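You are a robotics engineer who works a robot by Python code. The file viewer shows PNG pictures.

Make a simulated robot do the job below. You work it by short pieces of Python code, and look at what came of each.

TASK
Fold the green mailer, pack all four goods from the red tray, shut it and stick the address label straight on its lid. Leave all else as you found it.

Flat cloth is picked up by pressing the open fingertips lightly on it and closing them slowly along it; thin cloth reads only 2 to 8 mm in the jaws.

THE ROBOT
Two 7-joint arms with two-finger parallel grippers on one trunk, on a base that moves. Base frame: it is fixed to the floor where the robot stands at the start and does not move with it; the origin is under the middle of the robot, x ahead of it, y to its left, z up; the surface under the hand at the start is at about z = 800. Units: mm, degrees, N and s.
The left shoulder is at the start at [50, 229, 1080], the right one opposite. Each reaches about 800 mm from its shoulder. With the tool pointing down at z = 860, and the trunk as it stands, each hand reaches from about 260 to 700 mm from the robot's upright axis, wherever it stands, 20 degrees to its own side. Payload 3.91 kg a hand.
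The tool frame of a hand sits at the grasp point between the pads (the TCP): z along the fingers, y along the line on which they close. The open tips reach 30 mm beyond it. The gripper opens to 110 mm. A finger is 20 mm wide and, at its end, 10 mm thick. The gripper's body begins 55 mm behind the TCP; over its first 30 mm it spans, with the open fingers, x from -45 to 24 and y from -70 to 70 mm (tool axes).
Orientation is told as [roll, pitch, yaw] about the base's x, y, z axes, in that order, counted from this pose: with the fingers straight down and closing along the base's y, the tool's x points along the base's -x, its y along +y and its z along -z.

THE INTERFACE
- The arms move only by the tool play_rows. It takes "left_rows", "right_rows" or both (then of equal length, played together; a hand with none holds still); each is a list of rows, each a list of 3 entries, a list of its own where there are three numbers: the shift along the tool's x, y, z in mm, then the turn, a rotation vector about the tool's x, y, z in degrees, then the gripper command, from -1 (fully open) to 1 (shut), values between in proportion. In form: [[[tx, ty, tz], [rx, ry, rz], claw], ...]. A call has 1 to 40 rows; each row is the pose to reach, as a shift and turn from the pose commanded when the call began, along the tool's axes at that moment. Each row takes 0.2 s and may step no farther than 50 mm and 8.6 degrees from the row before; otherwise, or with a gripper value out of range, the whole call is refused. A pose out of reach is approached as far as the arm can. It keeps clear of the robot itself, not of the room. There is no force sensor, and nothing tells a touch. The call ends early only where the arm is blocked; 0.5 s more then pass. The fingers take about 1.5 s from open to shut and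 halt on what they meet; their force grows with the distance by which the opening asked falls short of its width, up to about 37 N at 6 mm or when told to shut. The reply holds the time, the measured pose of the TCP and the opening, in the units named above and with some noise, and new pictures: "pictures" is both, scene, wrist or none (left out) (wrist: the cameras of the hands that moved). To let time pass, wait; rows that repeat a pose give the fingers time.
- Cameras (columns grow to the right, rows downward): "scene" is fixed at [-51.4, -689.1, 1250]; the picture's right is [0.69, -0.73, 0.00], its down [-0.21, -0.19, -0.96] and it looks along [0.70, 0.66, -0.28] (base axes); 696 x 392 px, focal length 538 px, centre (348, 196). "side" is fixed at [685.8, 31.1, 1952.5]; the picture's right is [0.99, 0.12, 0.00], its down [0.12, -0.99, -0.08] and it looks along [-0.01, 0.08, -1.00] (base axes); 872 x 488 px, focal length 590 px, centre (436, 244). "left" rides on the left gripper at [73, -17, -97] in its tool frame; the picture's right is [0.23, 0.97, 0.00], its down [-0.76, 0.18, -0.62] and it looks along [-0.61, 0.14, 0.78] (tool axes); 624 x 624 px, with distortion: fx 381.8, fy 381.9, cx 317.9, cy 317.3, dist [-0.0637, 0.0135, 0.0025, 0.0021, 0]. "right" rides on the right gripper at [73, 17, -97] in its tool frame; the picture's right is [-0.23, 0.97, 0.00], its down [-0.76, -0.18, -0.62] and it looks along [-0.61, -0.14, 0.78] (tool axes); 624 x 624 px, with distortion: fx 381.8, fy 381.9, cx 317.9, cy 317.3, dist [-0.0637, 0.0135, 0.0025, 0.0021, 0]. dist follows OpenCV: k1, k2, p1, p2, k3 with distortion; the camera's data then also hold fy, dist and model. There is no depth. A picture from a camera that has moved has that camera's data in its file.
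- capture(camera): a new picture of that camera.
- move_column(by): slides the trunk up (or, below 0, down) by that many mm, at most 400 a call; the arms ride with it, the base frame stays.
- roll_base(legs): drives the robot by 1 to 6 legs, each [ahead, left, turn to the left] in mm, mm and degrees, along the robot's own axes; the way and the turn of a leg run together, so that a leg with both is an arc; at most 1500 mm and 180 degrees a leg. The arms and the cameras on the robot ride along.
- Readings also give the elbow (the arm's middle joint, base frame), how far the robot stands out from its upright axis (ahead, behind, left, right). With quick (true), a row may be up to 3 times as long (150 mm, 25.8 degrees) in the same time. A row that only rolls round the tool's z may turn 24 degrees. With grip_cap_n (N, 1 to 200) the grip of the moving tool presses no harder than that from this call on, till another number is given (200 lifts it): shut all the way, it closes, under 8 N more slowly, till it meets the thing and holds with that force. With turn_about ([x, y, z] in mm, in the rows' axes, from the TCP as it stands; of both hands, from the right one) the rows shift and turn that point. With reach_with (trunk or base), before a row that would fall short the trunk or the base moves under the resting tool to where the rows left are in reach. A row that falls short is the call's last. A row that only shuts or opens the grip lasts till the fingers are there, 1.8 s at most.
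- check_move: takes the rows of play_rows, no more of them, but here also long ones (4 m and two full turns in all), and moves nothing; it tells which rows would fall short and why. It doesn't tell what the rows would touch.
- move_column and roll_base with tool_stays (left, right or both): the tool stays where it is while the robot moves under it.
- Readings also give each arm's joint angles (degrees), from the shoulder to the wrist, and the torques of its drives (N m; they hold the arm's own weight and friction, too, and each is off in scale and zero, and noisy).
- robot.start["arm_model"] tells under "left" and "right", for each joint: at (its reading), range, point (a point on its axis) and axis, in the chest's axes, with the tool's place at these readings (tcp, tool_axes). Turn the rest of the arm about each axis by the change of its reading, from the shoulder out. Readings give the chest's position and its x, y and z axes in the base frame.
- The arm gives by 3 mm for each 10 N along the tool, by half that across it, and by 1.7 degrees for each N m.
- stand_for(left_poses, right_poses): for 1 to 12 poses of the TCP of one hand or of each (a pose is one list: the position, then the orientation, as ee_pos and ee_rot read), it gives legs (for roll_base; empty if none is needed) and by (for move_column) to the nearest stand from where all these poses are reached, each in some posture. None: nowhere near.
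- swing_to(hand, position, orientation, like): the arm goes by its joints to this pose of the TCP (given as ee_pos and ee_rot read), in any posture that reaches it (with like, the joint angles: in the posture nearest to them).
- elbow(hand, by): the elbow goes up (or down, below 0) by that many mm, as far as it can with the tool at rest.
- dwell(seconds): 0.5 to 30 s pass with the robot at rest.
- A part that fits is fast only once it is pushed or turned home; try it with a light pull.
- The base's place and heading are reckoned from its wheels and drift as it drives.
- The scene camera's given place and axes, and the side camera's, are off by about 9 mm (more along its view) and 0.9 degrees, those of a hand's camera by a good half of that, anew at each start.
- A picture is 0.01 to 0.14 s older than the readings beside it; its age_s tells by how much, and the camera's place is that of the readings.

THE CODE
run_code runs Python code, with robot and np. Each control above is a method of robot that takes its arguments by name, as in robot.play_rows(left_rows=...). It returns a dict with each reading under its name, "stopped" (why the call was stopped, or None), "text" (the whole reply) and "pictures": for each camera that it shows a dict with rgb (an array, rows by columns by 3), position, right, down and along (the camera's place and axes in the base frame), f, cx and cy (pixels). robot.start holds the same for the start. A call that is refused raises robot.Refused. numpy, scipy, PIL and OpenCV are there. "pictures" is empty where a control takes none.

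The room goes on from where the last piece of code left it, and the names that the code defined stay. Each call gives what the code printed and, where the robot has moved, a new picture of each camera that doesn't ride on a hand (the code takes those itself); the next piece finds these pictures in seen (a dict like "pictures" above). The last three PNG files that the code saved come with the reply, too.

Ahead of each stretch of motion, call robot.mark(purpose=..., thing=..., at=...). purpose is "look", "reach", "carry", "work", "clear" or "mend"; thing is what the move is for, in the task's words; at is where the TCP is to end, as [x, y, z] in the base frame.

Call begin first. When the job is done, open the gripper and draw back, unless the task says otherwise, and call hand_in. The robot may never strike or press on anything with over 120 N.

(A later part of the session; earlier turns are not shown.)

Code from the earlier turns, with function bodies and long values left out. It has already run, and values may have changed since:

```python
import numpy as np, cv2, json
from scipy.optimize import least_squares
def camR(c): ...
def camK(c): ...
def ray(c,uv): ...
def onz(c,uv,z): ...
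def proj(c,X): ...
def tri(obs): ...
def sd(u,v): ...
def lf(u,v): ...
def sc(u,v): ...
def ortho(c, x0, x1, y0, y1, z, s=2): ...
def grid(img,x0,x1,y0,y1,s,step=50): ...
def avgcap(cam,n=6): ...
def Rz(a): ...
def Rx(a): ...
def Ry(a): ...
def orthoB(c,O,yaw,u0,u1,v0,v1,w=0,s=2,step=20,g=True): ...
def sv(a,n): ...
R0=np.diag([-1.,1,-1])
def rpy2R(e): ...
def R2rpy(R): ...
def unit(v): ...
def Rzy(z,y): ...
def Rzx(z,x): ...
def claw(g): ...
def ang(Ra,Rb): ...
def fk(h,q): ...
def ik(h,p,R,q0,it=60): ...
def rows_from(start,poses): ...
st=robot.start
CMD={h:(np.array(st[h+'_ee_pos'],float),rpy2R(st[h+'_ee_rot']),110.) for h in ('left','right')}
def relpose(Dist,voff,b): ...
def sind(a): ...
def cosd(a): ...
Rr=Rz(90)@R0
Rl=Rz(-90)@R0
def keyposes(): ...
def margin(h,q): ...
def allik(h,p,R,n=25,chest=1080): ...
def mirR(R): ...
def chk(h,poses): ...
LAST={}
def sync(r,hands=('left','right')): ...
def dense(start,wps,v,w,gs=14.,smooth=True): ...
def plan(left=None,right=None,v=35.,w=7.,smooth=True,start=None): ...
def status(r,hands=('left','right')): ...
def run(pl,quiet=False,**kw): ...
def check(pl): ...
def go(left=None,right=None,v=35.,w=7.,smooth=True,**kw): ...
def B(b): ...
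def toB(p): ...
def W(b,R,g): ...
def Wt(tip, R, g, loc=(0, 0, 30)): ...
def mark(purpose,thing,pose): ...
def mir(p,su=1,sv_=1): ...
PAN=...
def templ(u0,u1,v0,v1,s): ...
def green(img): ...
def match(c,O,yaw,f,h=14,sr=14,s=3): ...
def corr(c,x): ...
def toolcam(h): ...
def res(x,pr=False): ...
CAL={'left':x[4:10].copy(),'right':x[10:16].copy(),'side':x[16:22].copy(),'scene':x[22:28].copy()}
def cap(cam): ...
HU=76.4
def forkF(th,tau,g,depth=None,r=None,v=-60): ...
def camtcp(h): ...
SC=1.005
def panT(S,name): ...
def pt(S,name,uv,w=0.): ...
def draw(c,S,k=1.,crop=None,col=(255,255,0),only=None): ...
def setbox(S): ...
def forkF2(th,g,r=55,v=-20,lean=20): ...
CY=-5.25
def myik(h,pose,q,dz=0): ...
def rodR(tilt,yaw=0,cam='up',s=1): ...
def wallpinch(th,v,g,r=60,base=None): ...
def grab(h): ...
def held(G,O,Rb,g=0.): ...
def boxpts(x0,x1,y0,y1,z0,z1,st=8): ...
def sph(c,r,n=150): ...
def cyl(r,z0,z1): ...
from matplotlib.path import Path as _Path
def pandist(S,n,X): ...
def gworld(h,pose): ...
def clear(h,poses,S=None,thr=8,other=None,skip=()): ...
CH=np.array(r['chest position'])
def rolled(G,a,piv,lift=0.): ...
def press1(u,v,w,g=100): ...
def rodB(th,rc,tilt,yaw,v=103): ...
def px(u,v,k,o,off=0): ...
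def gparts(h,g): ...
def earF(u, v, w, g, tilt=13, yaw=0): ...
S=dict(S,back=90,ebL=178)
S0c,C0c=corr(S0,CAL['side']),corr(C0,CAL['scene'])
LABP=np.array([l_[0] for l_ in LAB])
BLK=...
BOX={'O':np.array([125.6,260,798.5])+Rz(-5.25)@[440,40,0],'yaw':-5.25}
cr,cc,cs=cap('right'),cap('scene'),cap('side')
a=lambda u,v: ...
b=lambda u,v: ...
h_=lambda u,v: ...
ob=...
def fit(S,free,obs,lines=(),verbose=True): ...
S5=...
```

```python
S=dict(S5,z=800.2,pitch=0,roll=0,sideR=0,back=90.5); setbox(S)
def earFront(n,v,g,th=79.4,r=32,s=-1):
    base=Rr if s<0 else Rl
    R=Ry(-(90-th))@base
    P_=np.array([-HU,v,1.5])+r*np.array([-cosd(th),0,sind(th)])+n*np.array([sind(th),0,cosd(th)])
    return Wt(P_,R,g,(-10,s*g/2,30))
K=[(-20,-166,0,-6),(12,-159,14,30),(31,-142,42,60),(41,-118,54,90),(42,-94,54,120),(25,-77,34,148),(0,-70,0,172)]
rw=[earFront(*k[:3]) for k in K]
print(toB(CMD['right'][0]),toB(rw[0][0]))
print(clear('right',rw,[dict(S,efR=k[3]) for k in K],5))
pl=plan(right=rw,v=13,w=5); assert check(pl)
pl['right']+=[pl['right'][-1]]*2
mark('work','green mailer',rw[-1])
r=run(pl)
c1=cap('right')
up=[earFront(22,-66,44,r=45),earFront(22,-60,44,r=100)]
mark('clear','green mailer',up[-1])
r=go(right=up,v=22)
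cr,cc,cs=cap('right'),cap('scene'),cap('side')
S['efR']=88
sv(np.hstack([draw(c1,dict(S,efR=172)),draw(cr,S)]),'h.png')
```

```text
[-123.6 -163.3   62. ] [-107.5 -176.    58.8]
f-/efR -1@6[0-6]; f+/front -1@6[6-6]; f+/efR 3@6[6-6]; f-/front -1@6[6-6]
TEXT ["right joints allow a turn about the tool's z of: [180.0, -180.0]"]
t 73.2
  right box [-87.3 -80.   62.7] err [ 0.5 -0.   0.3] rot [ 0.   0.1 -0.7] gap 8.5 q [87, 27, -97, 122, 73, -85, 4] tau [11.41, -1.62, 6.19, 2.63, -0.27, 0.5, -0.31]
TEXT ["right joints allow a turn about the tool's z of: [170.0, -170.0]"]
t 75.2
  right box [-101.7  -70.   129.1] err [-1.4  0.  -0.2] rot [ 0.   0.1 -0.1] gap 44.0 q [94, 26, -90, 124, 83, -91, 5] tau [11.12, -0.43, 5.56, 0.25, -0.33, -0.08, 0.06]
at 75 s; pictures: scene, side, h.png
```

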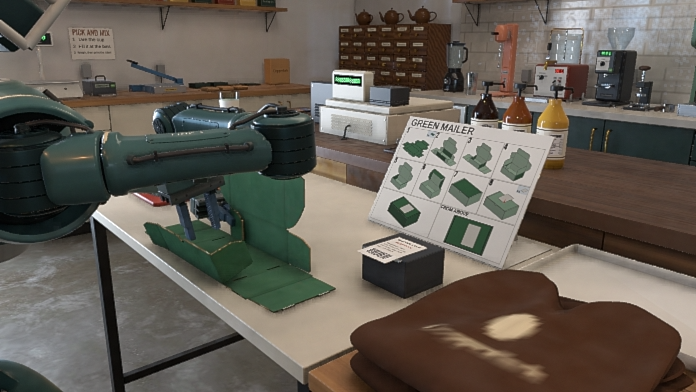

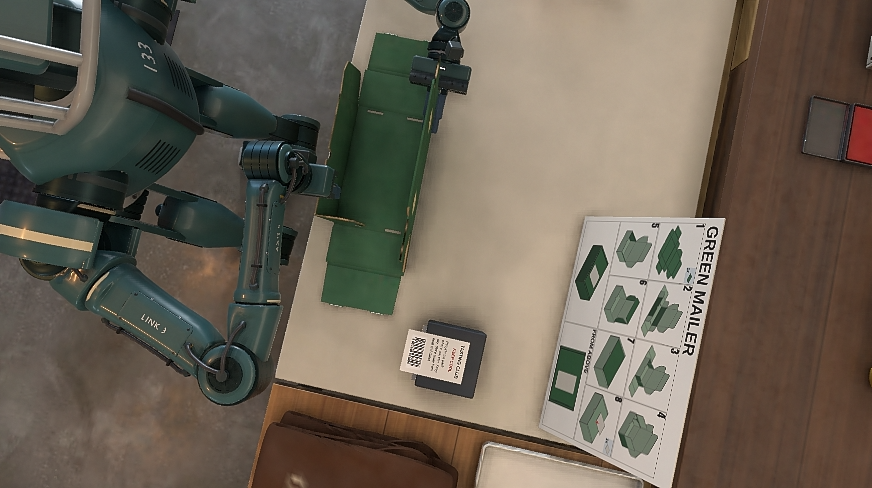

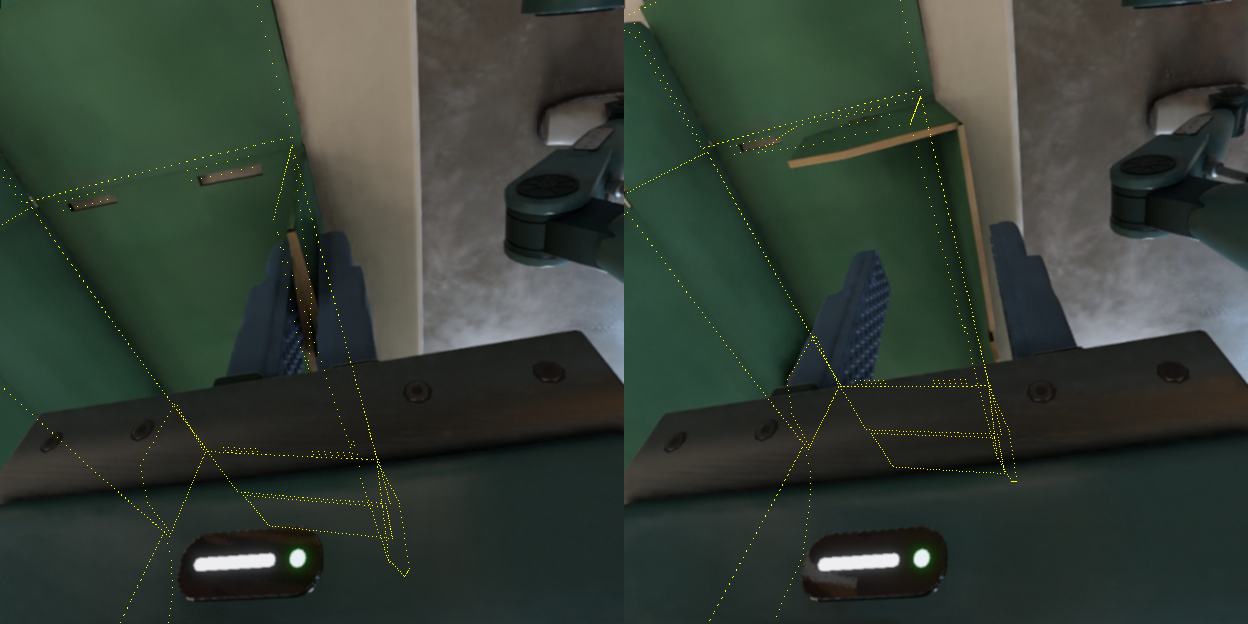

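```python
ob=[(cs,'inR',(-70,-274),(321.5,302.5)),(cs,'inR',(70,-274),(392,315)),(cs,'inL',(-70,274),(375.5,32.5)),(cs,'base',(-40.5,113.3),(375,112)),(cs,'efL',(-132,188),(349.5,61)),(cs,'front',(-150,-116.5),(316.5,215)),
(cc,'inR',(-70,-274),(274,312)),(cc,'inR',(70,-274),(335.5,289)),(cc,'front',(-150,-116.5),(211,256)),
(cr,'front',(-149,-116.5),(337,123)),(cr,'efR',(-132,-188),(165,164)),(cr,'efR',(-145,-162),(222,154)),(cr,'base',(56,-111),(119,151),1),(cr,'front',(-150,-10.5),(367,332))]
S6=fit(S,['x','y','yaw','front','efR'],ob)
sv(np.hstack([draw(cr,S6),draw(cc,S6,2.4375,(110,100,390,356))]),'h.png')
```

```text
{'x': 570.0, 'y': 253.9, 'yaw': -4.1, 'front': 70.6, 'efR': 91.4} res [-1, -1, -1, 0, 0, 1, 0, 1, -2, 1, -2, 0, 0, 1, 0, 0, 0, -3, -1, 1, 0, 0, 0, 0, -2, 0, 2, 0]
at 75 s; pictures: h.png
```

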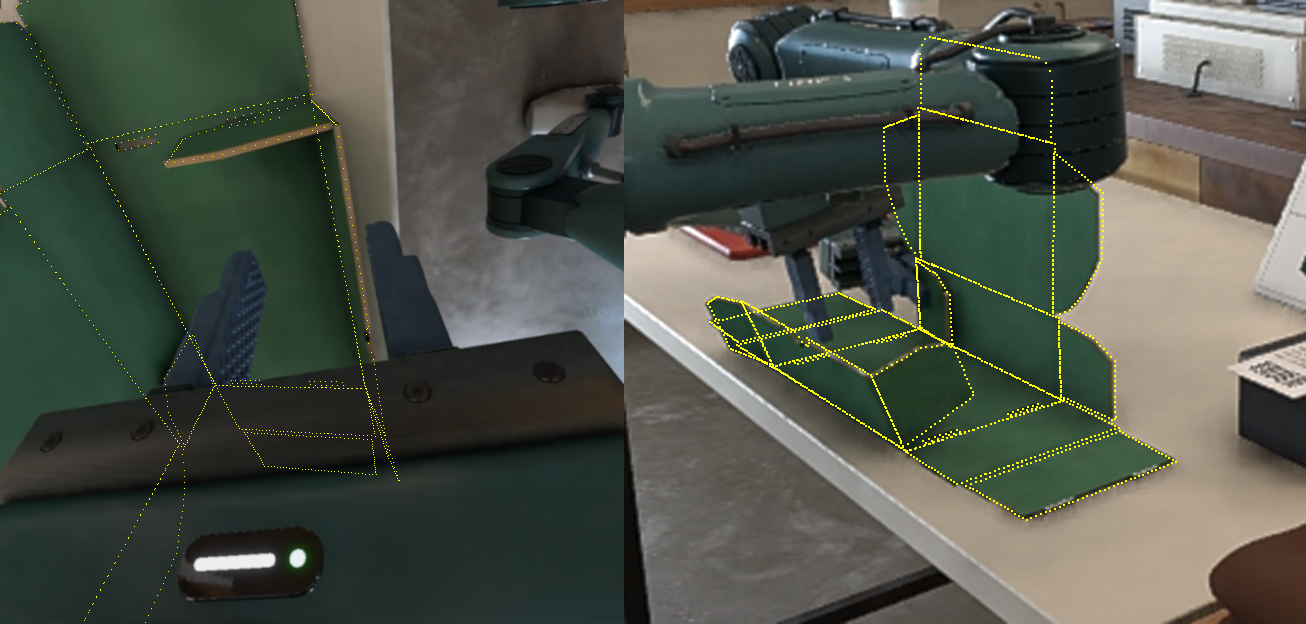

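```python
S=S6; setbox(S); GL=grab('left')
BOXsave=dict(BOX)
BOX={'O':np.array([125.6,260,798.5])+Rz(-5.25)@[440,110,0],'yaw':-5.25}
def fwdR(tau,yaw=0,cam='up'):
    z=Rz(yaw)@np.array([sind(tau),0,-cosd(tau)]); xu=Rz(yaw)@np.array([cosd(tau),0,sind(tau)])
    return Rzx(z,xu if cam=='up' else -xu)
A=[Wt((100,-165,35),rodR(28,0,'up',-1),0),Wt((76,-80,45),rodR(12,0,'up',-1),0),Wt((-45,-240,12),fwdR(50),0),Wt((-10,-125,140),fwdR(50),0),Wt((3,-116,40),fwdR(50),0)]
for p in A:
    print(toB(p[0]))
    for q,el in allik('right',Rz(-CY)@(p[0]-CH)+[0,0,1080],Rz(-CY)@p[1],n=16)[:4]: print('    ',q,el-[0,0,1080]+[0,0,CH[2]])
for via in ('near','far'):
    K=[Wt((-40,-150,130),Rx(15)@Rr,0),Wt((20,-190,120),rodR(55,0,via,-1),0),A[0],A[1],Wt((50,-200,60),rodR(25,20,'up',-1),0),Wt((-40,-280,40),fwdR(55,40),0)]+A[2:]
    print(via,robot.check_move(right_rows=rows_from(CMD['right'],K))['text'])
BOX=BOXsave
```

```text
[ 100.  -191.5   49.1]
     [ 69.   37.6 -85.8  71.9 -38.5  52.8 -85.7] [ 291.2 -402.3 1010.4]
     [ 42.7  24.2 -33.8  71.9 -82.6  76.4 -71.1] [ 257.  -345.8  901.5]
     [ 39.   17.6 -22.   71.9  87.1 -84.  109.2] [ 251.6 -315.9  881.8]
     [  38.2  -10.    18.7   71.9   45.6 -110.3   97.8] [ 254.3 -181.6  872.3]
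[  76.  -109.3   51.2]
     [ 44.9  25.  -53.2  73.1 -56.   55.8 -82.5] [ 261.4 -345.5  906. ]
     [  71.    30.7  -99.3   73.1   -4.4   43.2 -110.4] [ 310.3 -370.5 1008.3]
     [ 34.3  13.3 -28.2  73.2  99.8 -70.5 104.1] [ 235.6 -291.1  860.3]
     [ 32.2   9.  -21.3  73.1 -86.7  75.4 -75.3] [ 229.7 -270.4  851.5]
[ -68.  -240.    31.3]
     [  18.8   37.8  -59.2  139.   -10.2  -92.3 -114.7] [ 141.9 -405.4  862.9]
     [ 59.5  43.8 -99.8 139.    2.7 -94.5 -82.8] [ 252.7 -429.3  978. ]
     [-24.5 -23.  -16.4 139.  -24.  -66.4 172. ] [ -49.7 -102.7  835.8]
[ -33.  -125.   159.3]
     [ 110.2   12.9 -110.4  128.5 -129.2   89.1  121.4] [ 339.9 -279.8 1200.9]
     [ 105.8   14.3 -107.   128.6   48.6  -92.7  -61.6] [ 345.2 -287.3 1178.7]
     [ 12.  -21.5 -40.8 128.6 140.3 103.9  14.7] [ 123.8 -103.3  827.2]
[ -20.  -116.    59.3]
     [  92.    10.5 -116.6  120.3 -147.5   90.3  121.7] [ 358.2 -268.  1103.3]
     [ 71.6  16.9 -98.9 120.3  19.1 -99.7 -77.7] [ 335.9 -300.3 1003.2]
     [  37.    13.1  -68.5  120.3   -7.6 -103.3 -112.9] [ 239.9 -281.1  861.3]
near every row is in reach
far right hand would fall short: row 3, 4, 5, 6 (row 3: joint 7 at its end (1 is at the shoulder); short by 71.0 mm and 55.0 degrees; another posture of the arm reaches the last pose; with reach_with the robot looks for a place from which the rows are in reach)
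at 75 s; pictures: scene, side
```

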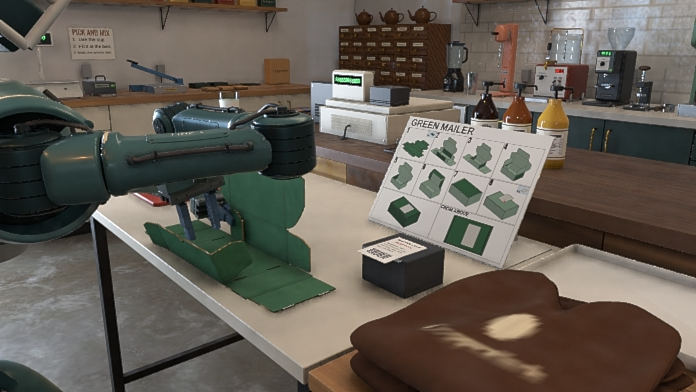

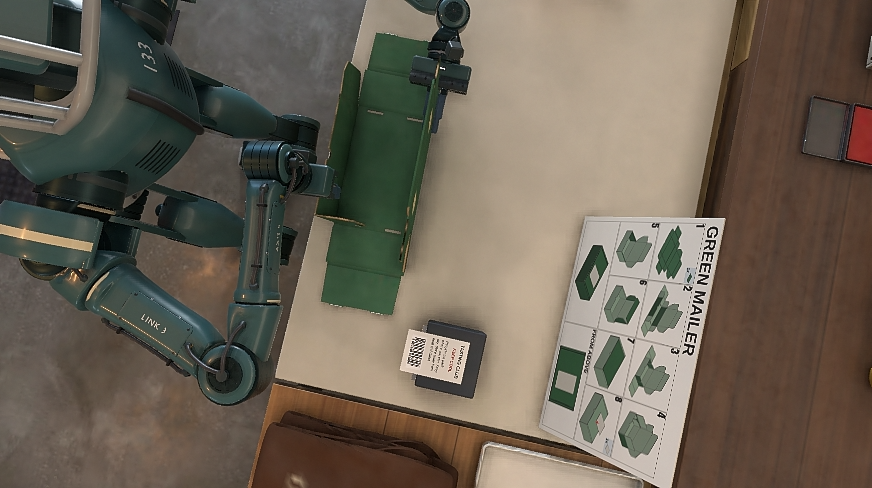

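```python
BOX={'O':np.array([125.6,260,798.5])+Rz(-5.25)@[440,90,0],'yaw':-4.1}
S.update(x=BOX['O'][0],y=BOX['O'][1])
lw=[held(GL,BOX['O'],Rz(BOX['yaw']))]
def earBack(phi,gam,tau,s=55,w=33,extra=0,sd_=-1):
    R=fwdR(tau,-sd_*gam,'near')
    d=np.array([-sind(phi),sd_*cosd(phi),0]); m=np.array([cosd(phi),sd_*sind(phi),0])
    sup=max(-m@(R@np.array([a_,b_,0.])) for a_ in (-10,10) for b_ in (-10,10))
    return Wt(np.array([HU,sd_*117,w])+s*d+m*(1.35+sup-extra),R,0)
DISP=np.vstack([boxpts(0,1,0,1,0,1)*0+LABP[0]]+[LABP[0]+a_*(LABP[1]-LABP[0])+b_*(LABP[3]-LABP[0]) for a_ in np.linspace(0,1,10) for b_ in np.linspace(0,1,14)]+[BLK[0]+a_*(BLK[1]-BLK[0])+b_*(BLK[2]-BLK[1])-[0,0,c_] for a_ in np.linspace(0,1,12) for b_ in np.linspace(0,1,12) for c_ in (0,15,30,45,60)])
from scipy.spatial import cKDTree
TD=cKDTree(DISP)
def dispd(h,poses): return round(min(TD.query(np.vstack(list(gworld(h,p).values())))[0].min() for p in poses))
st0=earBack(-2,90,42,extra=-12)
rw=[Wt((-40,-200,100),fwdR(22,85,'near'),10),Wt((55,-225,62),fwdR(38,88,'near'),0),Wt((100,-208,45),fwdR(42,90,'near'),0),st0]
pl=plan(left=lw,right=rw,v=26,w=6)
n=len(pl['right']); pl['left']=plan(left=lw,v=10)['left']; pl['left']+=[pl['left'][-1]]*(n-len(pl['left']))
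Ss=[dict(S,x=(p[0]+p[1]@GL[0])[0],y=(p[0]+p[1]@GL[0])[1]) for p in pl['left']]
print(n,check(pl),clear('right',pl['right'],Ss,10),dispd('right',pl['right']))
KB=[(0,90,42),(30,80,41),(60,62,38),(90,45,35),(120,26,32),(150,10,30),(174,0,30)]
wp=[earBack(*k) for k in KB[:-1]]+[earBack(174,0,30,s=58,extra=3)]
print(clear('right',wp,[dict(S,ebR=k[0]) for k in KB],10,other=lw[0]),dispd('right',wp))
```

```text
13 True f+/ebR 5@12[11-12] 9
f+/ebR -1@6[0-6]; f-/ebR -1@6[1-6]; f+/efR 7@4[4-4]; f+/back 4@6[6-6]; f-/back 4@6[6-6] 24
at 75 s; pictures: scene, side
```

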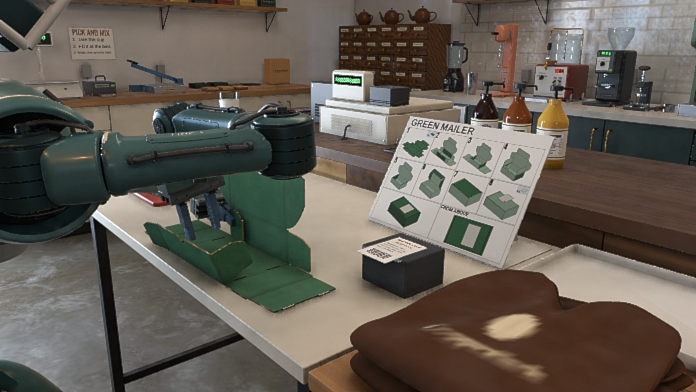

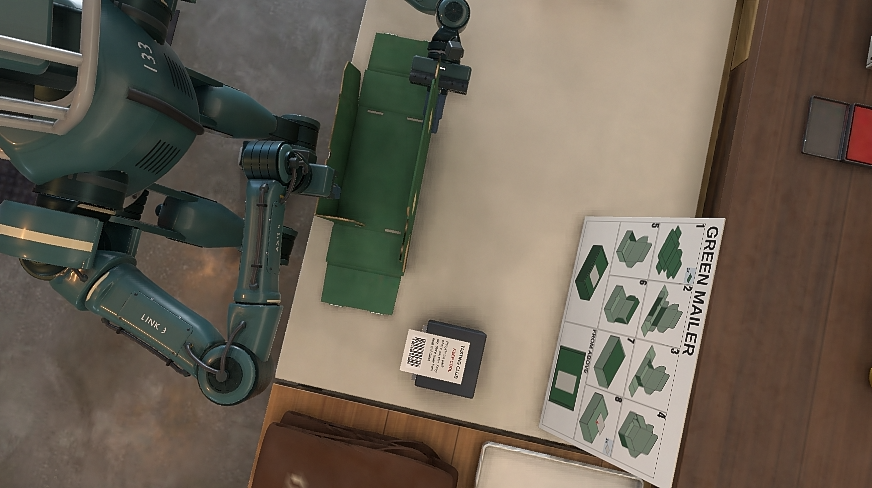

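```python
BOX={'O':np.array([125.6,260,798.5])+Rz(-5.25)@[440,112,0],'yaw':-4.1}
S.update(x=BOX['O'][0],y=BOX['O'][1])
lw=[held(GL,BOX['O'],Rz(BOX['yaw']))]
st0=earBack(-2,90,42,extra=-12)
rw=[Wt((-40,-215,100),fwdR(22,85,'near'),10),Wt((55,-225,62),fwdR(36,88,'near'),0),Wt((98,-205,45),fwdR(40,90,'near'),0),st0]
pl=plan(left=lw,right=rw,v=26,w=6)
n=len(pl['right']); pl['left']=plan(left=lw,v=12)['left']; pl['left']+=[pl['left'][-1]]*(n-len(pl['left']))
Ss=[dict(S,x=(p[0]+p[1]@GL[0])[0],y=(p[0]+p[1]@GL[0])[1]) for p in pl['left']]
ok=check(pl); dd=dispd('right',pl['right']); print(n,ok,clear('right',pl['right'],Ss,10),dd)
assert ok and dd>18
mark('reach','green mailer',st0)
r=run(pl)
cr,cc,cs=cap('right'),cap('scene'),cap('side')
sv(np.hstack([draw(cr,S),draw(cs,S,1.95,(290,0,500,320))]),'h.png')
```

```text
13 True f+/ebR 5@12[11-12] 19
TEXT ["left joints allow a turn about the tool's z of: [260.0, -100.0]", "right joints allow a turn about the tool's z of: [260.0, -110.0]"]
t 78.2
  left box [ 75.3 113.2  50.7] err [ 0.7 -0.1 -0.8] rot [-0.1  0.1  0. ] gap 6.7 q [46, 47, -53, 64, 143, -78, 82] tau [14.27, 4.78, 6.04, 1.71, 0.21, -0.03, -0.18]
  right box [ 103.6 -191.3   55.2] err [ 1.7 -0.1 -0.1] rot [ 0.1 -0.1  0. ] gap 0.0 q [71, 33, -78, 74, 110, -63, -61] tau [15.09, 0.79, 6.39, 2.8, 0.33, 0.31, 0.15]
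at 78 s; pictures: scene, side, h.png
```

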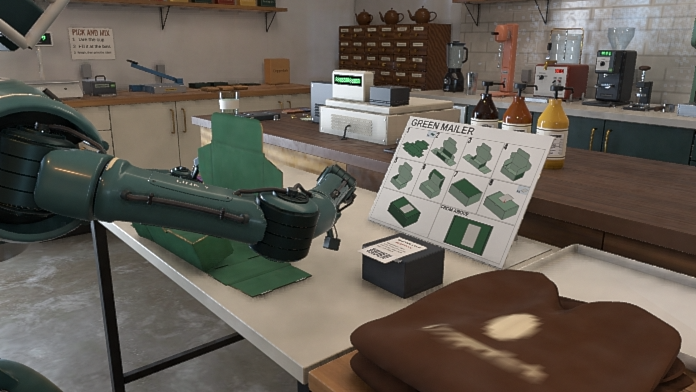

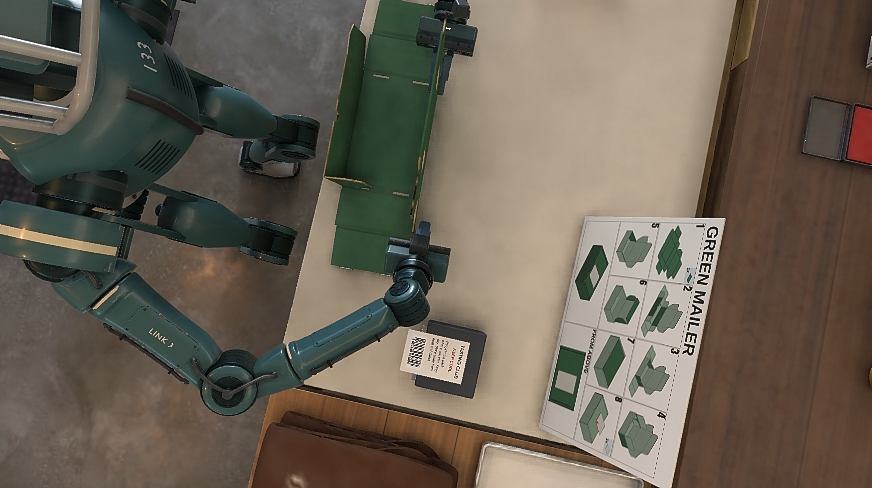

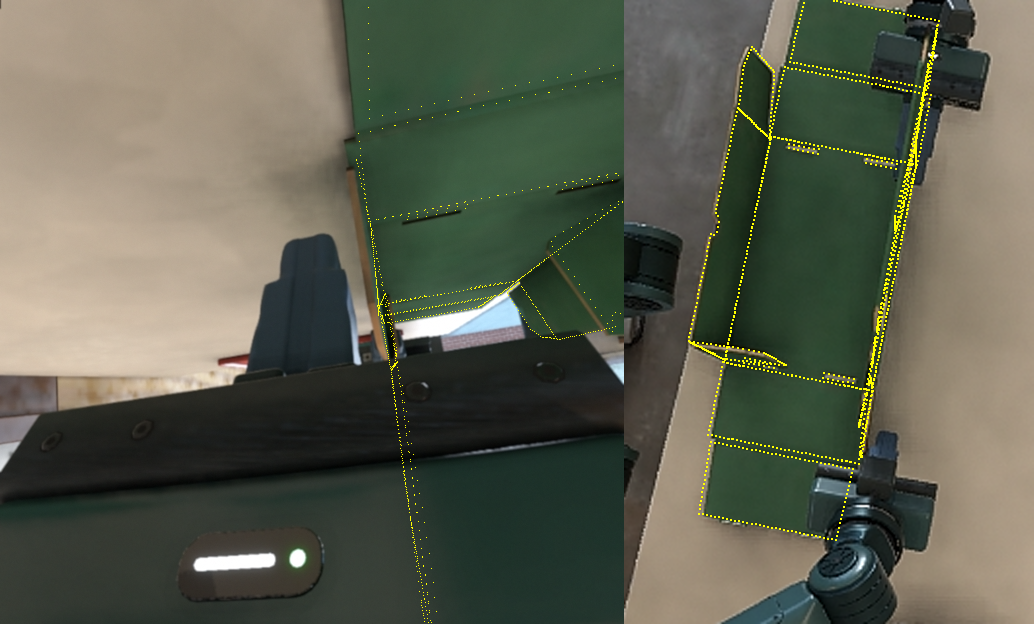

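```python
KB=[(0,90,42,55),(30,80,41,55),(60,62,38,53),(90,45,35,50),(120,26,32,51),(150,10,30,55),(174,0,30,58)]
wp=[earBack(*k) for k in KB[:-1]]+[earBack(174,0,30,s=58,extra=4)]
pl=plan(right=wp,v=14,w=6); assert check(pl)
mark('work','green mailer',wp[-1])
r=run(pl); status(r,['left'])
cr,cc,cs=cap('right'),cap('scene'),cap('side')
sv(np.hstack([draw(cr,dict(S,ebR=172)),draw(cs,dict(S,ebR=172),1.95,(290,0,500,320))]),'h.png')
```

```text
TEXT ["right joints allow a turn about the tool's z of: [140.0, -270.0]"]
t 82.4
  right box [ 47.9 -60.9  60.3] err [-0.5 -0.9  1.3] rot [0.3 0.1 0.1] gap 0.0 q [72, 7, -84, 93, 43, -90, 82] tau [13.85, -1.84, 6.51, 2.66, -0.85, 0.37, 0.05]
  left box [ 75.4 113.3  52.5] err [ 0.8 -0.   1. ] rot [-0.1  0.1  0.1] gap 6.7 q [46, 47, -52, 63, 143, -78, 82] tau [13.66, 4.65, 5.61, 3.2, 0.24, -0.14, -0.13]
at 82 s; pictures: scene, side, h.png
```

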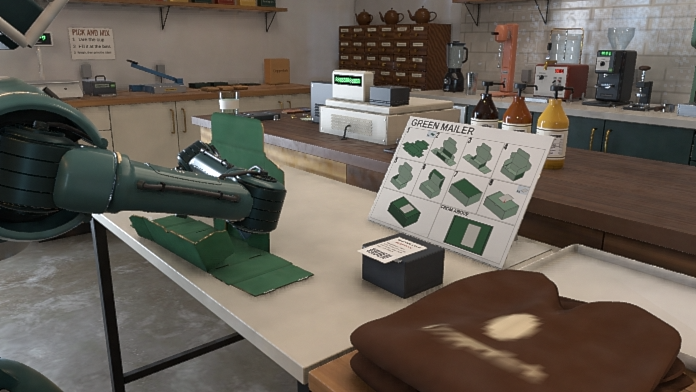

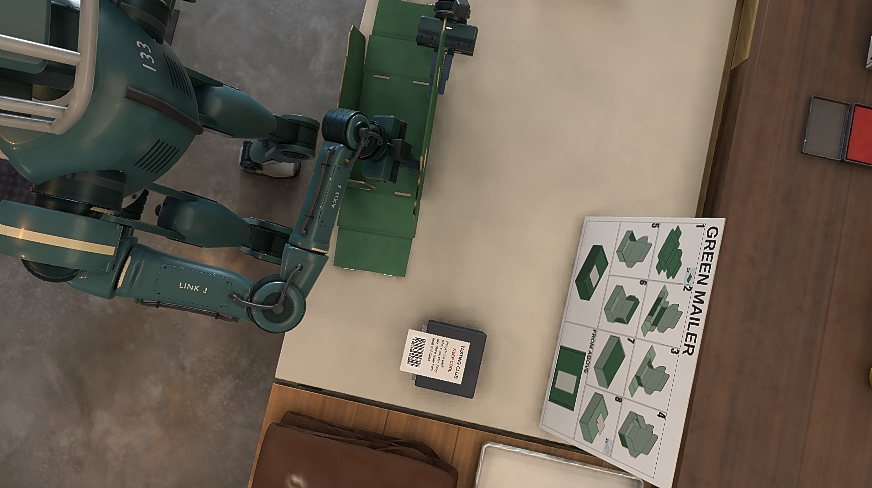

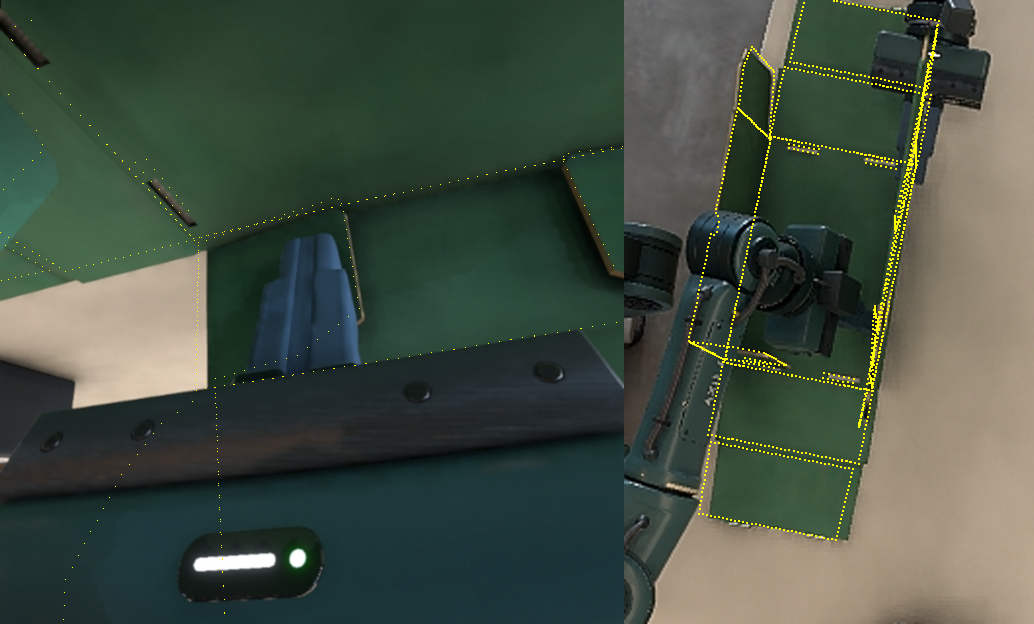

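```python
def drawg(c,h,pose,k,crop):
    img=draw(c,None,k,crop)
    X=np.array([(a_,b_,c_) for a_ in (-45,-24,24) for b_ in np.linspace(-55,55,12) for c_ in (-55,)])@pose[1].T+pose[0]
    for uv in (proj(c,X)-np.array(crop[:2])+0.5)*k-0.5: cv2.circle(img,(int(uv[0]),int(uv[1])),1,(255,255,0),-1)
    return img
cs=corr(avgcap('side',4),CAL['side'])
pL0=(np.array(st['left_ee_pos']),R0,110); pR0=(np.array(st['right_ee_pos']),R0,110)
sv(np.hstack([drawg(cs,'right',CMD['right'],6,(335,95,435,195)),draw(S0c,None,6,(230,80,330,180)),draw(C0c,None,3,(480,110,680,310))]),'o.png')
```

```text
at 82 s; pictures: o.png
```

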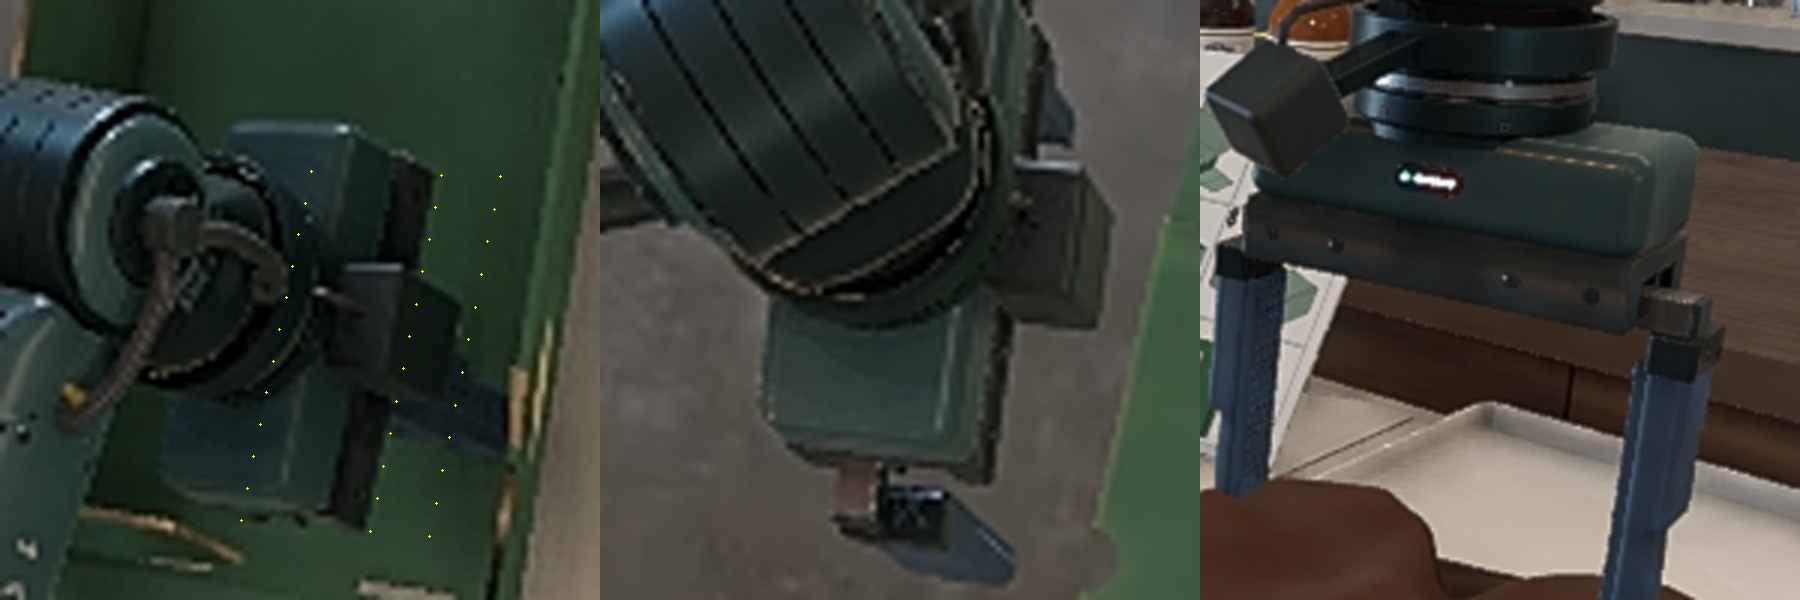

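```python
p_,R_=camtcp('right')
def ontool(c,uv,xpl):
    o=R_.T@(c['position']-p_); d=R_.T@ray(c,[uv])[0]; return o+d*(xpl-o[0])/d[0]
f6=lambda u,v:px(u,v,6,(335,95))
for q_ in ((405,264),(462,305),(443,402),(387,368)): print('block',ontool(cs,f6(*q_),-45))
for q_ in ((437,178),(365,527),(392,152),(330,508),(355,128)): print('rail',ontool(cs,f6(*q_),-22))
print('tip',ontool(cs,f6(515,415),-10))
p_,R_=np.array(st['right_ee_pos']),R0
f3=lambda u,v:px(u,v,3,(480,110),1200)
for q_ in ((1632,333),(1637,258),(1248,240),(1640,165)): print('rail+',ontool(C0c,f3(*q_),22))
for q_ in ((1222,490),(1220,280),(1640,365)): print('finger',ontool(C0c,f3(*q_),10))
```

```text
block [-45.   16.1 -92.2]
block [-45.   14.1 -60.1]
block [-45.  -15.3 -59.9]
block [-45.  -14.2 -90.8]
rail [-22.   54.8 -52.7]
rail [-22.  -53.2 -53.6]
rail [-22.   54.  -77.6]
rail [-22.  -52.4 -72.8]
rail [-22.   54.2 -97.6]
tip [-10.    5.   32.4]
rail+ [ 22.  -54.1 -55.7]
rail+ [ 22.  -52.5 -75.8]
rail+ [ 22.   57.2 -59.5]
rail+ [  22.   -49.9 -100.1]
finger [10.  65.  29.9]
finger [ 10.  72. -41.]
finger [ 10.  -54.1 -43.8]
at 82 s; pictures: none, as the robot has not moved
```

```python
def gparts(h,g):
    s=-1 if h=='left' else 1
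    F=lambda k:np.vstack([boxpts(-10,10,k*g/2,k*(g/2+10),8,30,4),boxpts(-10,10,k*g/2,k*(g/2+16),-55,8,6)])
    return {'f+':F(1),'f-':F(-1),'body':np.vstack([boxpts(-23,23,-56,56,-100,-55,6),boxpts(-45,-22,-16,16,-92,-58,5)]),'cam':sph((82,s*19,-109),23),'wrist':np.vstack([cyl(36,-160,-100),sph((0,0,-190),54,250)])}
S=fit(S,['x','y','yaw'],[(cs,'inR',(-70,-274),(334.5,264.5)),(cs,'inR',(70,-274),(405,277)),(cs,'base',(-40.5,113.3),(382,76.5)),(cs,'base',(40.5,-113.3),(402,194)),(cc,'inR',(-70,-274),(252,297)),(cc,'inR',(70,-274),(313.5,276))]); setbox(S); GL=grab('left')
S['ebR']=91
for tau,yw,u0 in ((60,10,-92),(55,15,-92),(55,25,-92)):
    rw=[earBack(140,12,30,s=55,w=40),earBack(105,30,28,s=52,w=62),Wt((10,-140,105),fwdR(20,50,'near'),0),Wt((-35,-215,100),Rx(12)@Ry(-25)@Rz(20)@Rr,0),Wt((-80,-245,60),fwdR(tau-8,yw),0),Wt((u0,-250,14),fwdR(tau,yw),0),Wt((-42,-240,13),fwdR(tau,yw),0)]
    pl=plan(right=rw,v=30,w=7)
    print(tau,yw,len(pl['right']),check(pl),clear('right',pl['right'][5:-3],S,10,other=CMD['left']))
```

```text
{'x': 578.2, 'y': 330.5, 'yaw': -2.8} res [-2, 0, -2, 0, 0, 0, 1, 0, 3, -1, 0, -1]
right 34 right hand would fall short: row 25, 26, 27, 28, 29, 30, 31, 32, 33, 34 (row 25: joint 4 at its end (1 is at the shoulder); short by 5.0 mm and 5.0 degrees; another posture of the arm reaches the last pose; with reach_with the robot looks for a place from which the rows are in reach)
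60 10 34 False f+/ebR 9@0[0-0]; f-/ebR 9@0[0-0]
right 34 right hand would fall short: row 26, 27, 28, 29, 30, 31, 32 (row 26: joint 4 at its end (1 is at the shoulder); short by 7.0 mm and 7.0 degrees; another posture of the arm reaches the last pose; with reach_with the robot looks for a place from which the rows are in reach)
55 15 34 False clear
right 35 right hand would fall short: row 26, 27, 28, 29, 30, 31, 32, 33 (row 26: joint 4 at its end (1 is at the shoulder); short by 5.0 mm and 6.0 degrees; another posture of the arm reaches the last pose; with reach_with the robot looks for a place from which the rows are in reach)
55 25 35 False clear
at 82 s; pictures: scene, side
```

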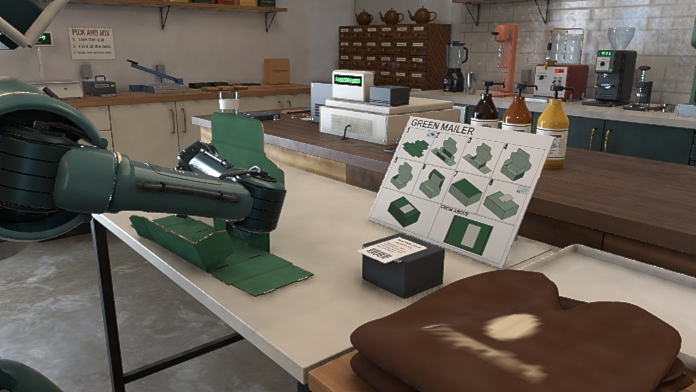

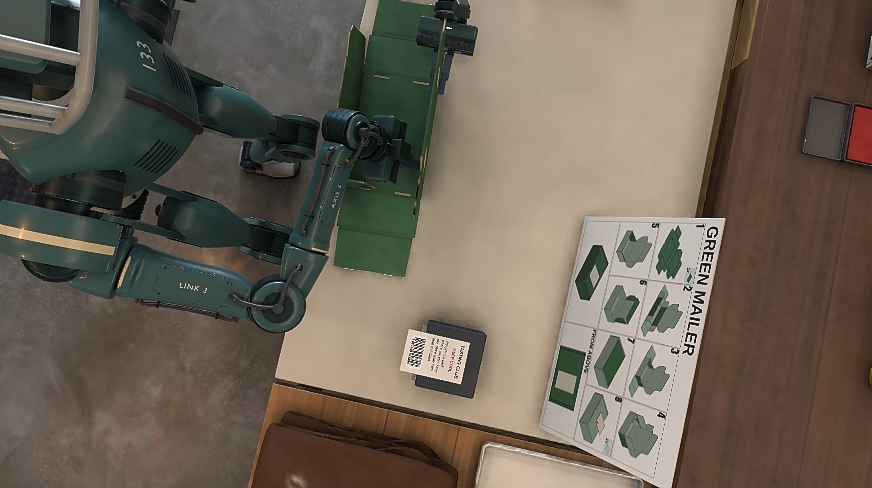

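```python
def place(h,S,pan,flat,R,g,loc=(0,0,30),side=-1,parts=('f+','f-'),extra=0):
    # put tool point loc over flat point of the panel, then shift along the normal till the fingers just touch its outer (side=-1) face
    Rp,t=panT(S,pan); Rw=Rz(BOX['yaw'])@R; p=pt(S,pan,flat)-Rw@np.array(loc,float)
    G=gworld(h,(p,Rw,g)); X=np.vstack([G[k] for k in parts]); Y=(X-t)@Rp
    ins=_Path(np.array(PAN[pan])*SC).contains_points(Y[:,:2])
    d=(side*Y[ins,2]).min()
    return (p+side*Rp[:,2]*(1.35-d-extra),Rw,float(g))
S['ebR']=91
for yw in (45,60,70):
    hh=np.array([cosd(yw),sind(yw),0])
    tipin=np.array([-15,-246,13.])
    rw=[earBack(140,12,30,s=55,w=40),earBack(105,30,28,s=52,w=62),Wt((10,-140,105),fwdR(20,50,'near'),0),Wt((-15,-235,105),Rx(12)@Ry(-15)@Rz(40)@Rr,0),Wt(tipin-62*hh+[0,0,50],fwdR(42,yw),0),Wt(tipin-58*hh+[0,0,1],fwdR(55,yw),0),Wt(tipin,fwdR(55,yw),0)]
    KS=[(20,yw,243),(35,yw-5,243),(50,yw-15,247),(65,25,252),(80,12,256),(90,5,258)]
    up=[place('right',dict(S,sideR=k[0]),'inR',(-15,-k[2]),fwdR(55,k[1]),0) for k in KS]
    pl=plan(right=rw+up,v=30,w=7)
    print(yw,len(pl['right']),check(pl),dispd('right',pl['right']))
    q=LAST['r']['right_joint angles']
    for p in plan(right=rw+up,v=60,w=14)['right']:
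        q,e,a_,pts=myik('right',p,q)
        if yw==60: print('   ',q,round(e))
```

```text
right 45 right hand would fall short: row 25, 26, 27, 37, 38, 39, 40 (row 25: joint 6, 7 at its end (1 is at the shoulder); short by 2.0 mm and 43.0 degrees; another posture of the arm reaches the last pose; with reach_with the robot looks for a place from which the rows are in reach)
45 45 False 125
right 49 right hand would fall short: row 24, 25, 38, 39, 40 (row 24: joint 6, 7 at its end (1 is at the shoulder); short by 1.0 mm and 34.0 degrees; another posture of the arm reaches the last pose; with reach_with the robot looks for a place from which the rows are in reach)
60 49 False 106
    [ 79.2  10.2 -92.5  97.5  48.9 -83.7  84.9] 0
    [ 80.1  16.2 -93.  105.   49.9 -80.1  78.9] 0
    [ 80.   22.  -91.  108.8  52.7 -76.8  68.3] 0
    [ 80.   27.2 -88.4 111.1  57.5 -74.   56.3] 0
    [ 82.6  29.8 -86.8 111.   65.9 -73.3  44.6] 0
    [ 86.5  31.1 -86.2 109.6  75.5 -74.1  33.2] 0
    [ 88.2  32.1 -86.2 108.5  81.1 -75.   22.6] 0
    [ 88.5  33.8 -86.5 109.7  81.4 -75.2  13.8] 0
    [ 88.7  35.6 -86.7 111.   81.6 -75.4   5. ] 0
    [ 88.8  37.4 -86.7 112.4  81.6 -75.7  -4. ] 0
    [ 88.8  39.3 -86.7 113.7  81.6 -76.  -12.9] 0
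    [ 88.8  41.3 -86.7 115.1  81.5 -76.2 -21.9] 0
    [ 88.7  43.2 -86.5 116.4  81.3 -76.4 -30.9] 0
    [ 88.6  45.1 -86.4 117.7  81.  -76.5 -39.8] 0
    [ 88.3  46.9 -86.1 118.9  80.7 -76.6 -48.8] 0
    [ 88.1  48.6 -85.8 120.1  80.3 -76.7 -57.7] 0
    [ 86.7  51.1 -84.7 122.3  78.3 -75.6 -66. ] 0
    [ 84.7  53.9 -83.2 124.5  76.3 -74.2 -74.6] 0
    [ 82.4  56.9 -81.4 126.5  74.6 -72.4 -83.7] 0
    [ 79.7  59.9 -79.5 128.2  73.5 -70.1 -93.2] 0
    [  77.    63.   -77.7  129.5   72.9  -67.2 -103.2] 0
    [  74.6   66.   -76.4  130.5   72.9  -63.9 -113.6] 0
    [  72.5   69.   -75.7  131.    73.7  -60.1 -124.4] 0
    [  70.9   71.7  -75.7  131.1   75.2  -56.1 -135.7] 0
    [  69.7   74.   -76.2  130.7   77.4  -52.2 -147.6] 0
    [  68.4   75.8  -76.7  130.    80.3  -48.8 -160.1] 0
    [  66.7   77.1  -76.7  128.8   83.8  -46.1 -172. ] 0
    [  64.8   77.7  -76.4  127.4   87.6  -44.1 -172. ] 0
    [  57.7   77.3  -70.3  125.7   90.9  -44.1 -172. ] 0
    [  35.4   76.6  -55.5  122.7   94.2  -35.1 -172. ] 0
    [   3.6   63.5  -22.3  119.    91.9  -41.6 -172. ] 0
    [  33.2   65.7  -56.3  117.3   87.8  -30.7 -172. ] 0
    [  84.1   67.6 -112.1  121.    82.9  -13.2 -172. ] 0
    [  97.    65.4 -121.6  127.8   44.8  -16.1 -143.7] 0
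    [  82.9   65.1 -101.8  134.1   35.4  -33.2 -130.3] 0
    [  75.7   61.   -92.6  138.    28.2  -48.2 -119.2] 0
    [  72.9   54.3  -88.5  140.3   23.8  -63.7 -110. ] 0
    [ 76.4  43.7 -89.6 140.3  22.8 -79.9 -99.5] 0
    [ 87.9  30.4 -97.8 136.9  27.7 -91.6 -83.1] 0
    [  98.5   22.  -105.3  133.9   34.5  -92.7  -70.6] 0
right 51 right hand would fall short: row 22, 23, 24, 25, 38, 39, 40 (row 22: joint 6, 7 at its end (1 is at the shoulder); short by 1.0 mm and 41.0 degrees; another posture of the arm reaches the last pose; with reach_with the robot looks for a place from which the rows are in reach)
70 51 False 92
at 82 s; pictures: scene, side
```

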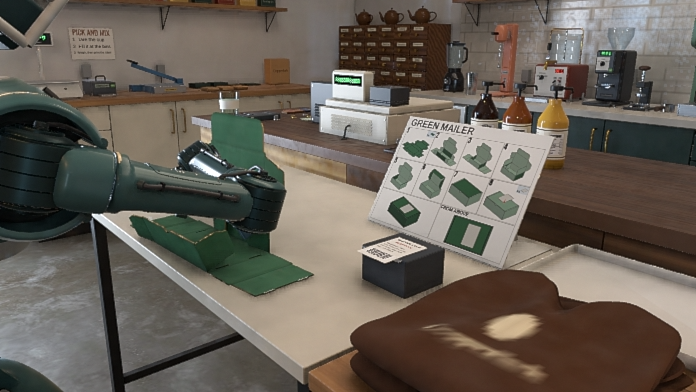

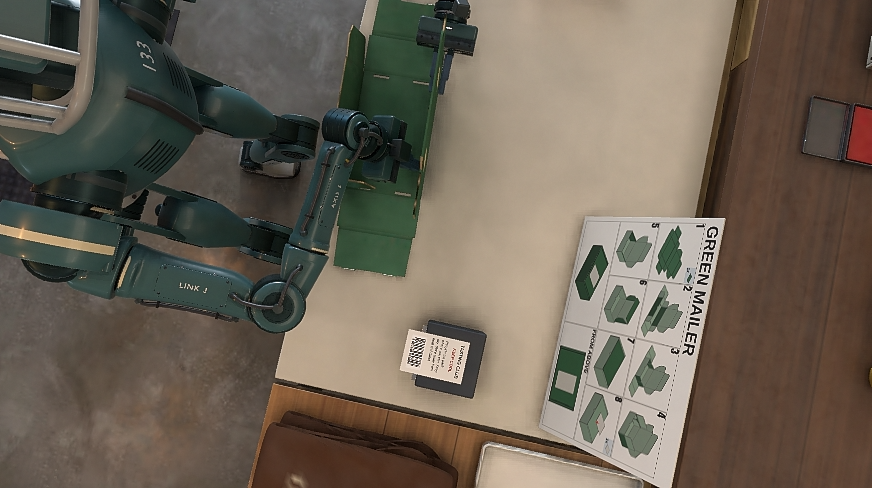

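```python
Rfar=Rz(180)@R0
def sideRot(lean,tau,s=-1): return Rx(-s*lean)@Ry(-tau)@Rfar
rw=[earBack(140,12,30,s=55,w=40),earBack(105,30,28,s=52,w=62),Wt((10,-140,105),fwdR(20,50,'near'),0),Wt((-10,-235,105),Rx(20)@Ry(-8)@Rz(20)@Rr,0),Wt((-10,-298,55),sideRot(42,10),0),Wt((-8,-302,14),sideRot(52,10),0)]
ins=Wt((-2,-250,13),sideRot(52,10),0)
KS=[(20,52,10,246),(35,52,12,246),(50,46,16,248),(65,34,20,252),(80,20,25,256),(90,10,28,258)]
up=[place('right',dict(S,sideR=k[0]),'inR',(-2,-k[3]),sideRot(k[1],k[2]),0) for k in KS]
# inner finger is tool +y?  
print(sideRot(0,0)[:,1])
def inn(psi,d,u,tau,g,s=-1,lean=0):
    # fingertip of the inner finger on the inner wall; the hinge is at the top of the side wall
    R=sideRot(lean,tau,s); yin=np.sign(R[1,1])*(-s)
    c=np.array([u,s*116.5-s*d*sind(psi),77+d*cosd(psi)]); m=np.array([0,s*cosd(psi),sind(psi)])
    loc=np.array([0,yin*(g/2+5),30.])
    sup=max(-m@(R@np.array([a_,b_,0.])) for a_ in (-10,10) for b_ in (-5,5))
    return Wt(c+m*(1.35+sup),R,g,loc)
KI=[(20,62,-2,30,10),(45,60,-4,34,35),(70,58,-8,40,52),(90,56,-14,46,58),(110,56,-22,52,58),(125,54,-24,55,52)]
fold=[inn(*k) for k in KI]
Tw=[Wt((-8,-99,46),sideRot(0,55),46),Wt((2,-104,43),sideRot(0,55),36),Wt((2,-116,41),sideRot(0,55),0)]
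pl=plan(right=rw+[ins]+up+fold+Tw,v=30,w=7)
print(len(pl['right']),check(pl),dispd('right',pl['right']))
for p in fold: print(toB(p[0]+p[1]@[0,0,30]),p[2])
print(clear('right',plan(right=rw)['right'][5:],S,10,other=CMD['left']))
print(clear('right',up,[dict(S,sideR=k[0]) for k in KS],8))
print(clear('right',fold,[dict(S,sideR=90,stripR=k[0]/2,inR=k[0]/2) for k in KI],8))
print(clear('right',Tw,[dict(S,sideR=90,stripR=70,inR=65,front=80),dict(S,sideR=90,stripR=75,inR=70,front=89),dict(S,sideR=90,stripR=90,inR=90,front=89)],6))
```

```text
[-0. -1.  0.]
right 49 right hand would fall short: row 33, 34, 35, 36, 37, 38, 39, 40 (row 33: joint 6, 7 at its end (1 is at the shoulder); short by 3.0 mm and 83.0 degrees; another posture of the arm reaches the last pose; with reach_with the robot looks for a place from which the rows are in reach)
49 False 24
[  -2.  -112.6  137.9] 10.0
[  -4.  -102.8  125.7] 35.0
[ -8.  -96.1 105.4] 52.0
[-14.  -94.5  85.5] 58.0
[-22.  -94.3  67.7] 58.0
[-24. -97.  55.] 52.0
f+/ebR 8@0[0-0]; f-/ebR 8@0[0-0]; f+/table 5@23[23-23]
f-/inR -0@4[0-5]
f-/inR -1@0[0-5]; f+/efR 5@5[3-5]; f+/sideR 2@5[3-5]; f+/stripR 2@5[3-5]; f+/inR 7@3[3-5]
f+/efR -1@2[0-2]; f+/sideR -0@2[0-2]; f+/stripR -0@2[0-2]; f-/inR -1@0[0-2]; body/front -1@2[0-2]; body/efR 1@2[0-2]; f+/ebR -1@2[1-2]; body/sideR 1@2[1-2]; body/stripR 2@1[1-2]; body/inR 3@2[1-2]; f+/front 6@2[2-2]; f+/inR 1@2[2-2]; f-/front 6@2[2-2]; f-/efR -1@2[2-2]; f-/ebR -1@2[2-2]; f-/sideR 3@2[2-2]; f-/stripR -0@2[2-2]
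at 82 s; pictures: scene, side
```

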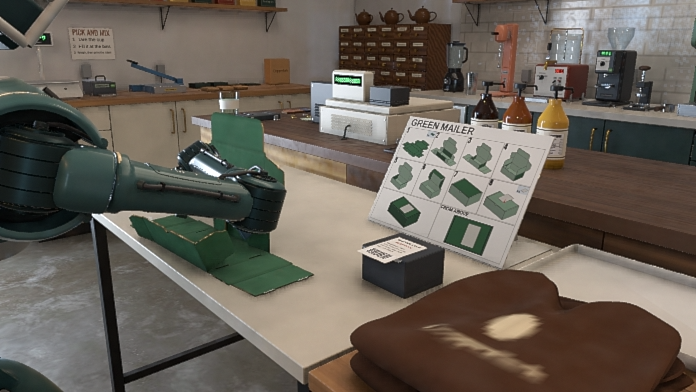

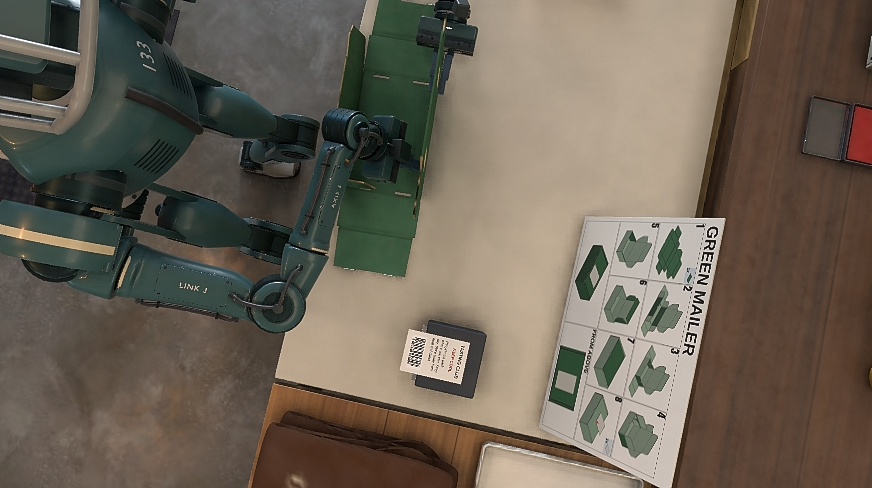

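```python
q=LAST['r']['right_joint angles']
for i,p in enumerate(pl['right']):
    q,e,a_,pts=myik('right',p,q,)
    if i%3==0 or i>44: print(i,toB(p[0]),q,round(e),round(a_))
K=rw+[ins]+up+fold+Tw
print(robot.check_move(right_rows=rows_from(CMD['right'],K))['text'])
print(robot.check_move(right_rows=rows_from(CMD['right'],pl['right'][:40]))['text'])
print(robot.check_move(right_rows=rows_from(CMD['right'],pl['right'][9:]))['text'])
```

```text
0 [ 33.4 -67.3  60.1] [ 79.2   9.6 -92.5  96.7  49.  -83.9  85.4] 0 0
3 [  11.9 -112.    78.3] [ 79.9  24.2 -89.9 109.9  54.3 -75.6  63.6] 0 0
6 [   5.7 -139.9  123.5] [ 86.   30.8 -86.3 109.8  74.3 -74.   34.8] 0 0
9 [  -1.4 -168.3  133.2] [ 86.9  36.2 -84.9 110.6  82.3 -74.2   8.7] 0 0
12 [  -9.4 -206.9  133.1] [ 84.5  44.  -82.1 113.4  85.6 -74.  -18.1] 0 0
15 [ -14.1 -242.1  132.9] [ 82.6  50.1 -79.7 113.7  89.8 -74.7 -45.8] 0 0
18 [ -14.7 -268.1  128.8] [ 75.3  57.2 -73.5 116.   89.7 -70.  -71.7] 0 0
21 [ -15.  -290.7  114.8] [  63.6   62.6  -64.4  115.5   92.6  -64.5 -101.1] 0 0
24 [ -15.2 -310.3   90.5] [  45.4   62.8  -48.4  111.3   96.9  -64.  -133.4] 0 0
27 [ -12.7 -323.4   32. ] [  17.8   46.6  -18.   100.4   95.6  -73.9 -159.4] 0 0
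30 [  -8.1 -260.1   73. ] [  27.4   47.5  -29.4  108.6   92.   -66.2 -144.8] 0 0
33 [ -11.9 -210.8  135.6] [  61.6   51.9  -61.2  121.3   76.7  -63.3 -112.4] 0 0
36 [ -15.3 -154.3  163.7] [ 92.3  35.6 -87.5 121.6  68.4 -74.7 -89.6] 0 0
39 [ -17.8 -108.5  161. ] [ 105.6   16.4 -100.8  114.9   69.5  -81.7  -80.8] 0 0
42 [-32.9 -94.7 113. ] [  98.9   10.5 -108.   120.5   47.3  -87.6  -65.6] 0 0
45 [ -22.6 -104.4   60.1] [  75.8   14.4 -105.1  119.    16.1  -97.4  -73.5] 0 0
46 [ -22.6 -109.9   58.9] [  71.1   16.5 -101.2  119.7   12.4  -98.2  -78.2] 0 0
47 [ -22.6 -114.4   58.3] [ 67.5  18.  -98.1 120.2   9.7 -98.6 -81.7] 0 0
48 [ -22.6 -116.    58.2] [ 64.8  18.6 -95.7 120.5   7.8 -98.9 -84.4] 0 0
right hand would fall short: row 14, 15, 16, 17, 18, 19, 20, 21, 22 (row 14: joint 6, 7 at its end (1 is at the shoulder); short by 6.0 mm and 85.0 degrees; another posture of the arm reaches the last pose; with reach_with the robot looks for a place from which the rows are in reach)
right hand would fall short: row 40 (row 40: joint 6, 7 at its end (1 is at the shoulder); short by 3.0 mm and 83.0 degrees; another posture of the arm reaches the last pose; with reach_with the robot looks for a place from which the rows are in reach)
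right hand would fall short: row 31, 32, 33, 34, 35, 36, 37, 38, 39, 40 (row 31: joint 6, 7 at its end (1 is at the shoulder); short by 3.0 mm and 83.0 degrees; another posture of the arm reaches the last pose; with reach_with the robot looks for a place from which the rows are in reach)
at 82 s; pictures: scene, side
```

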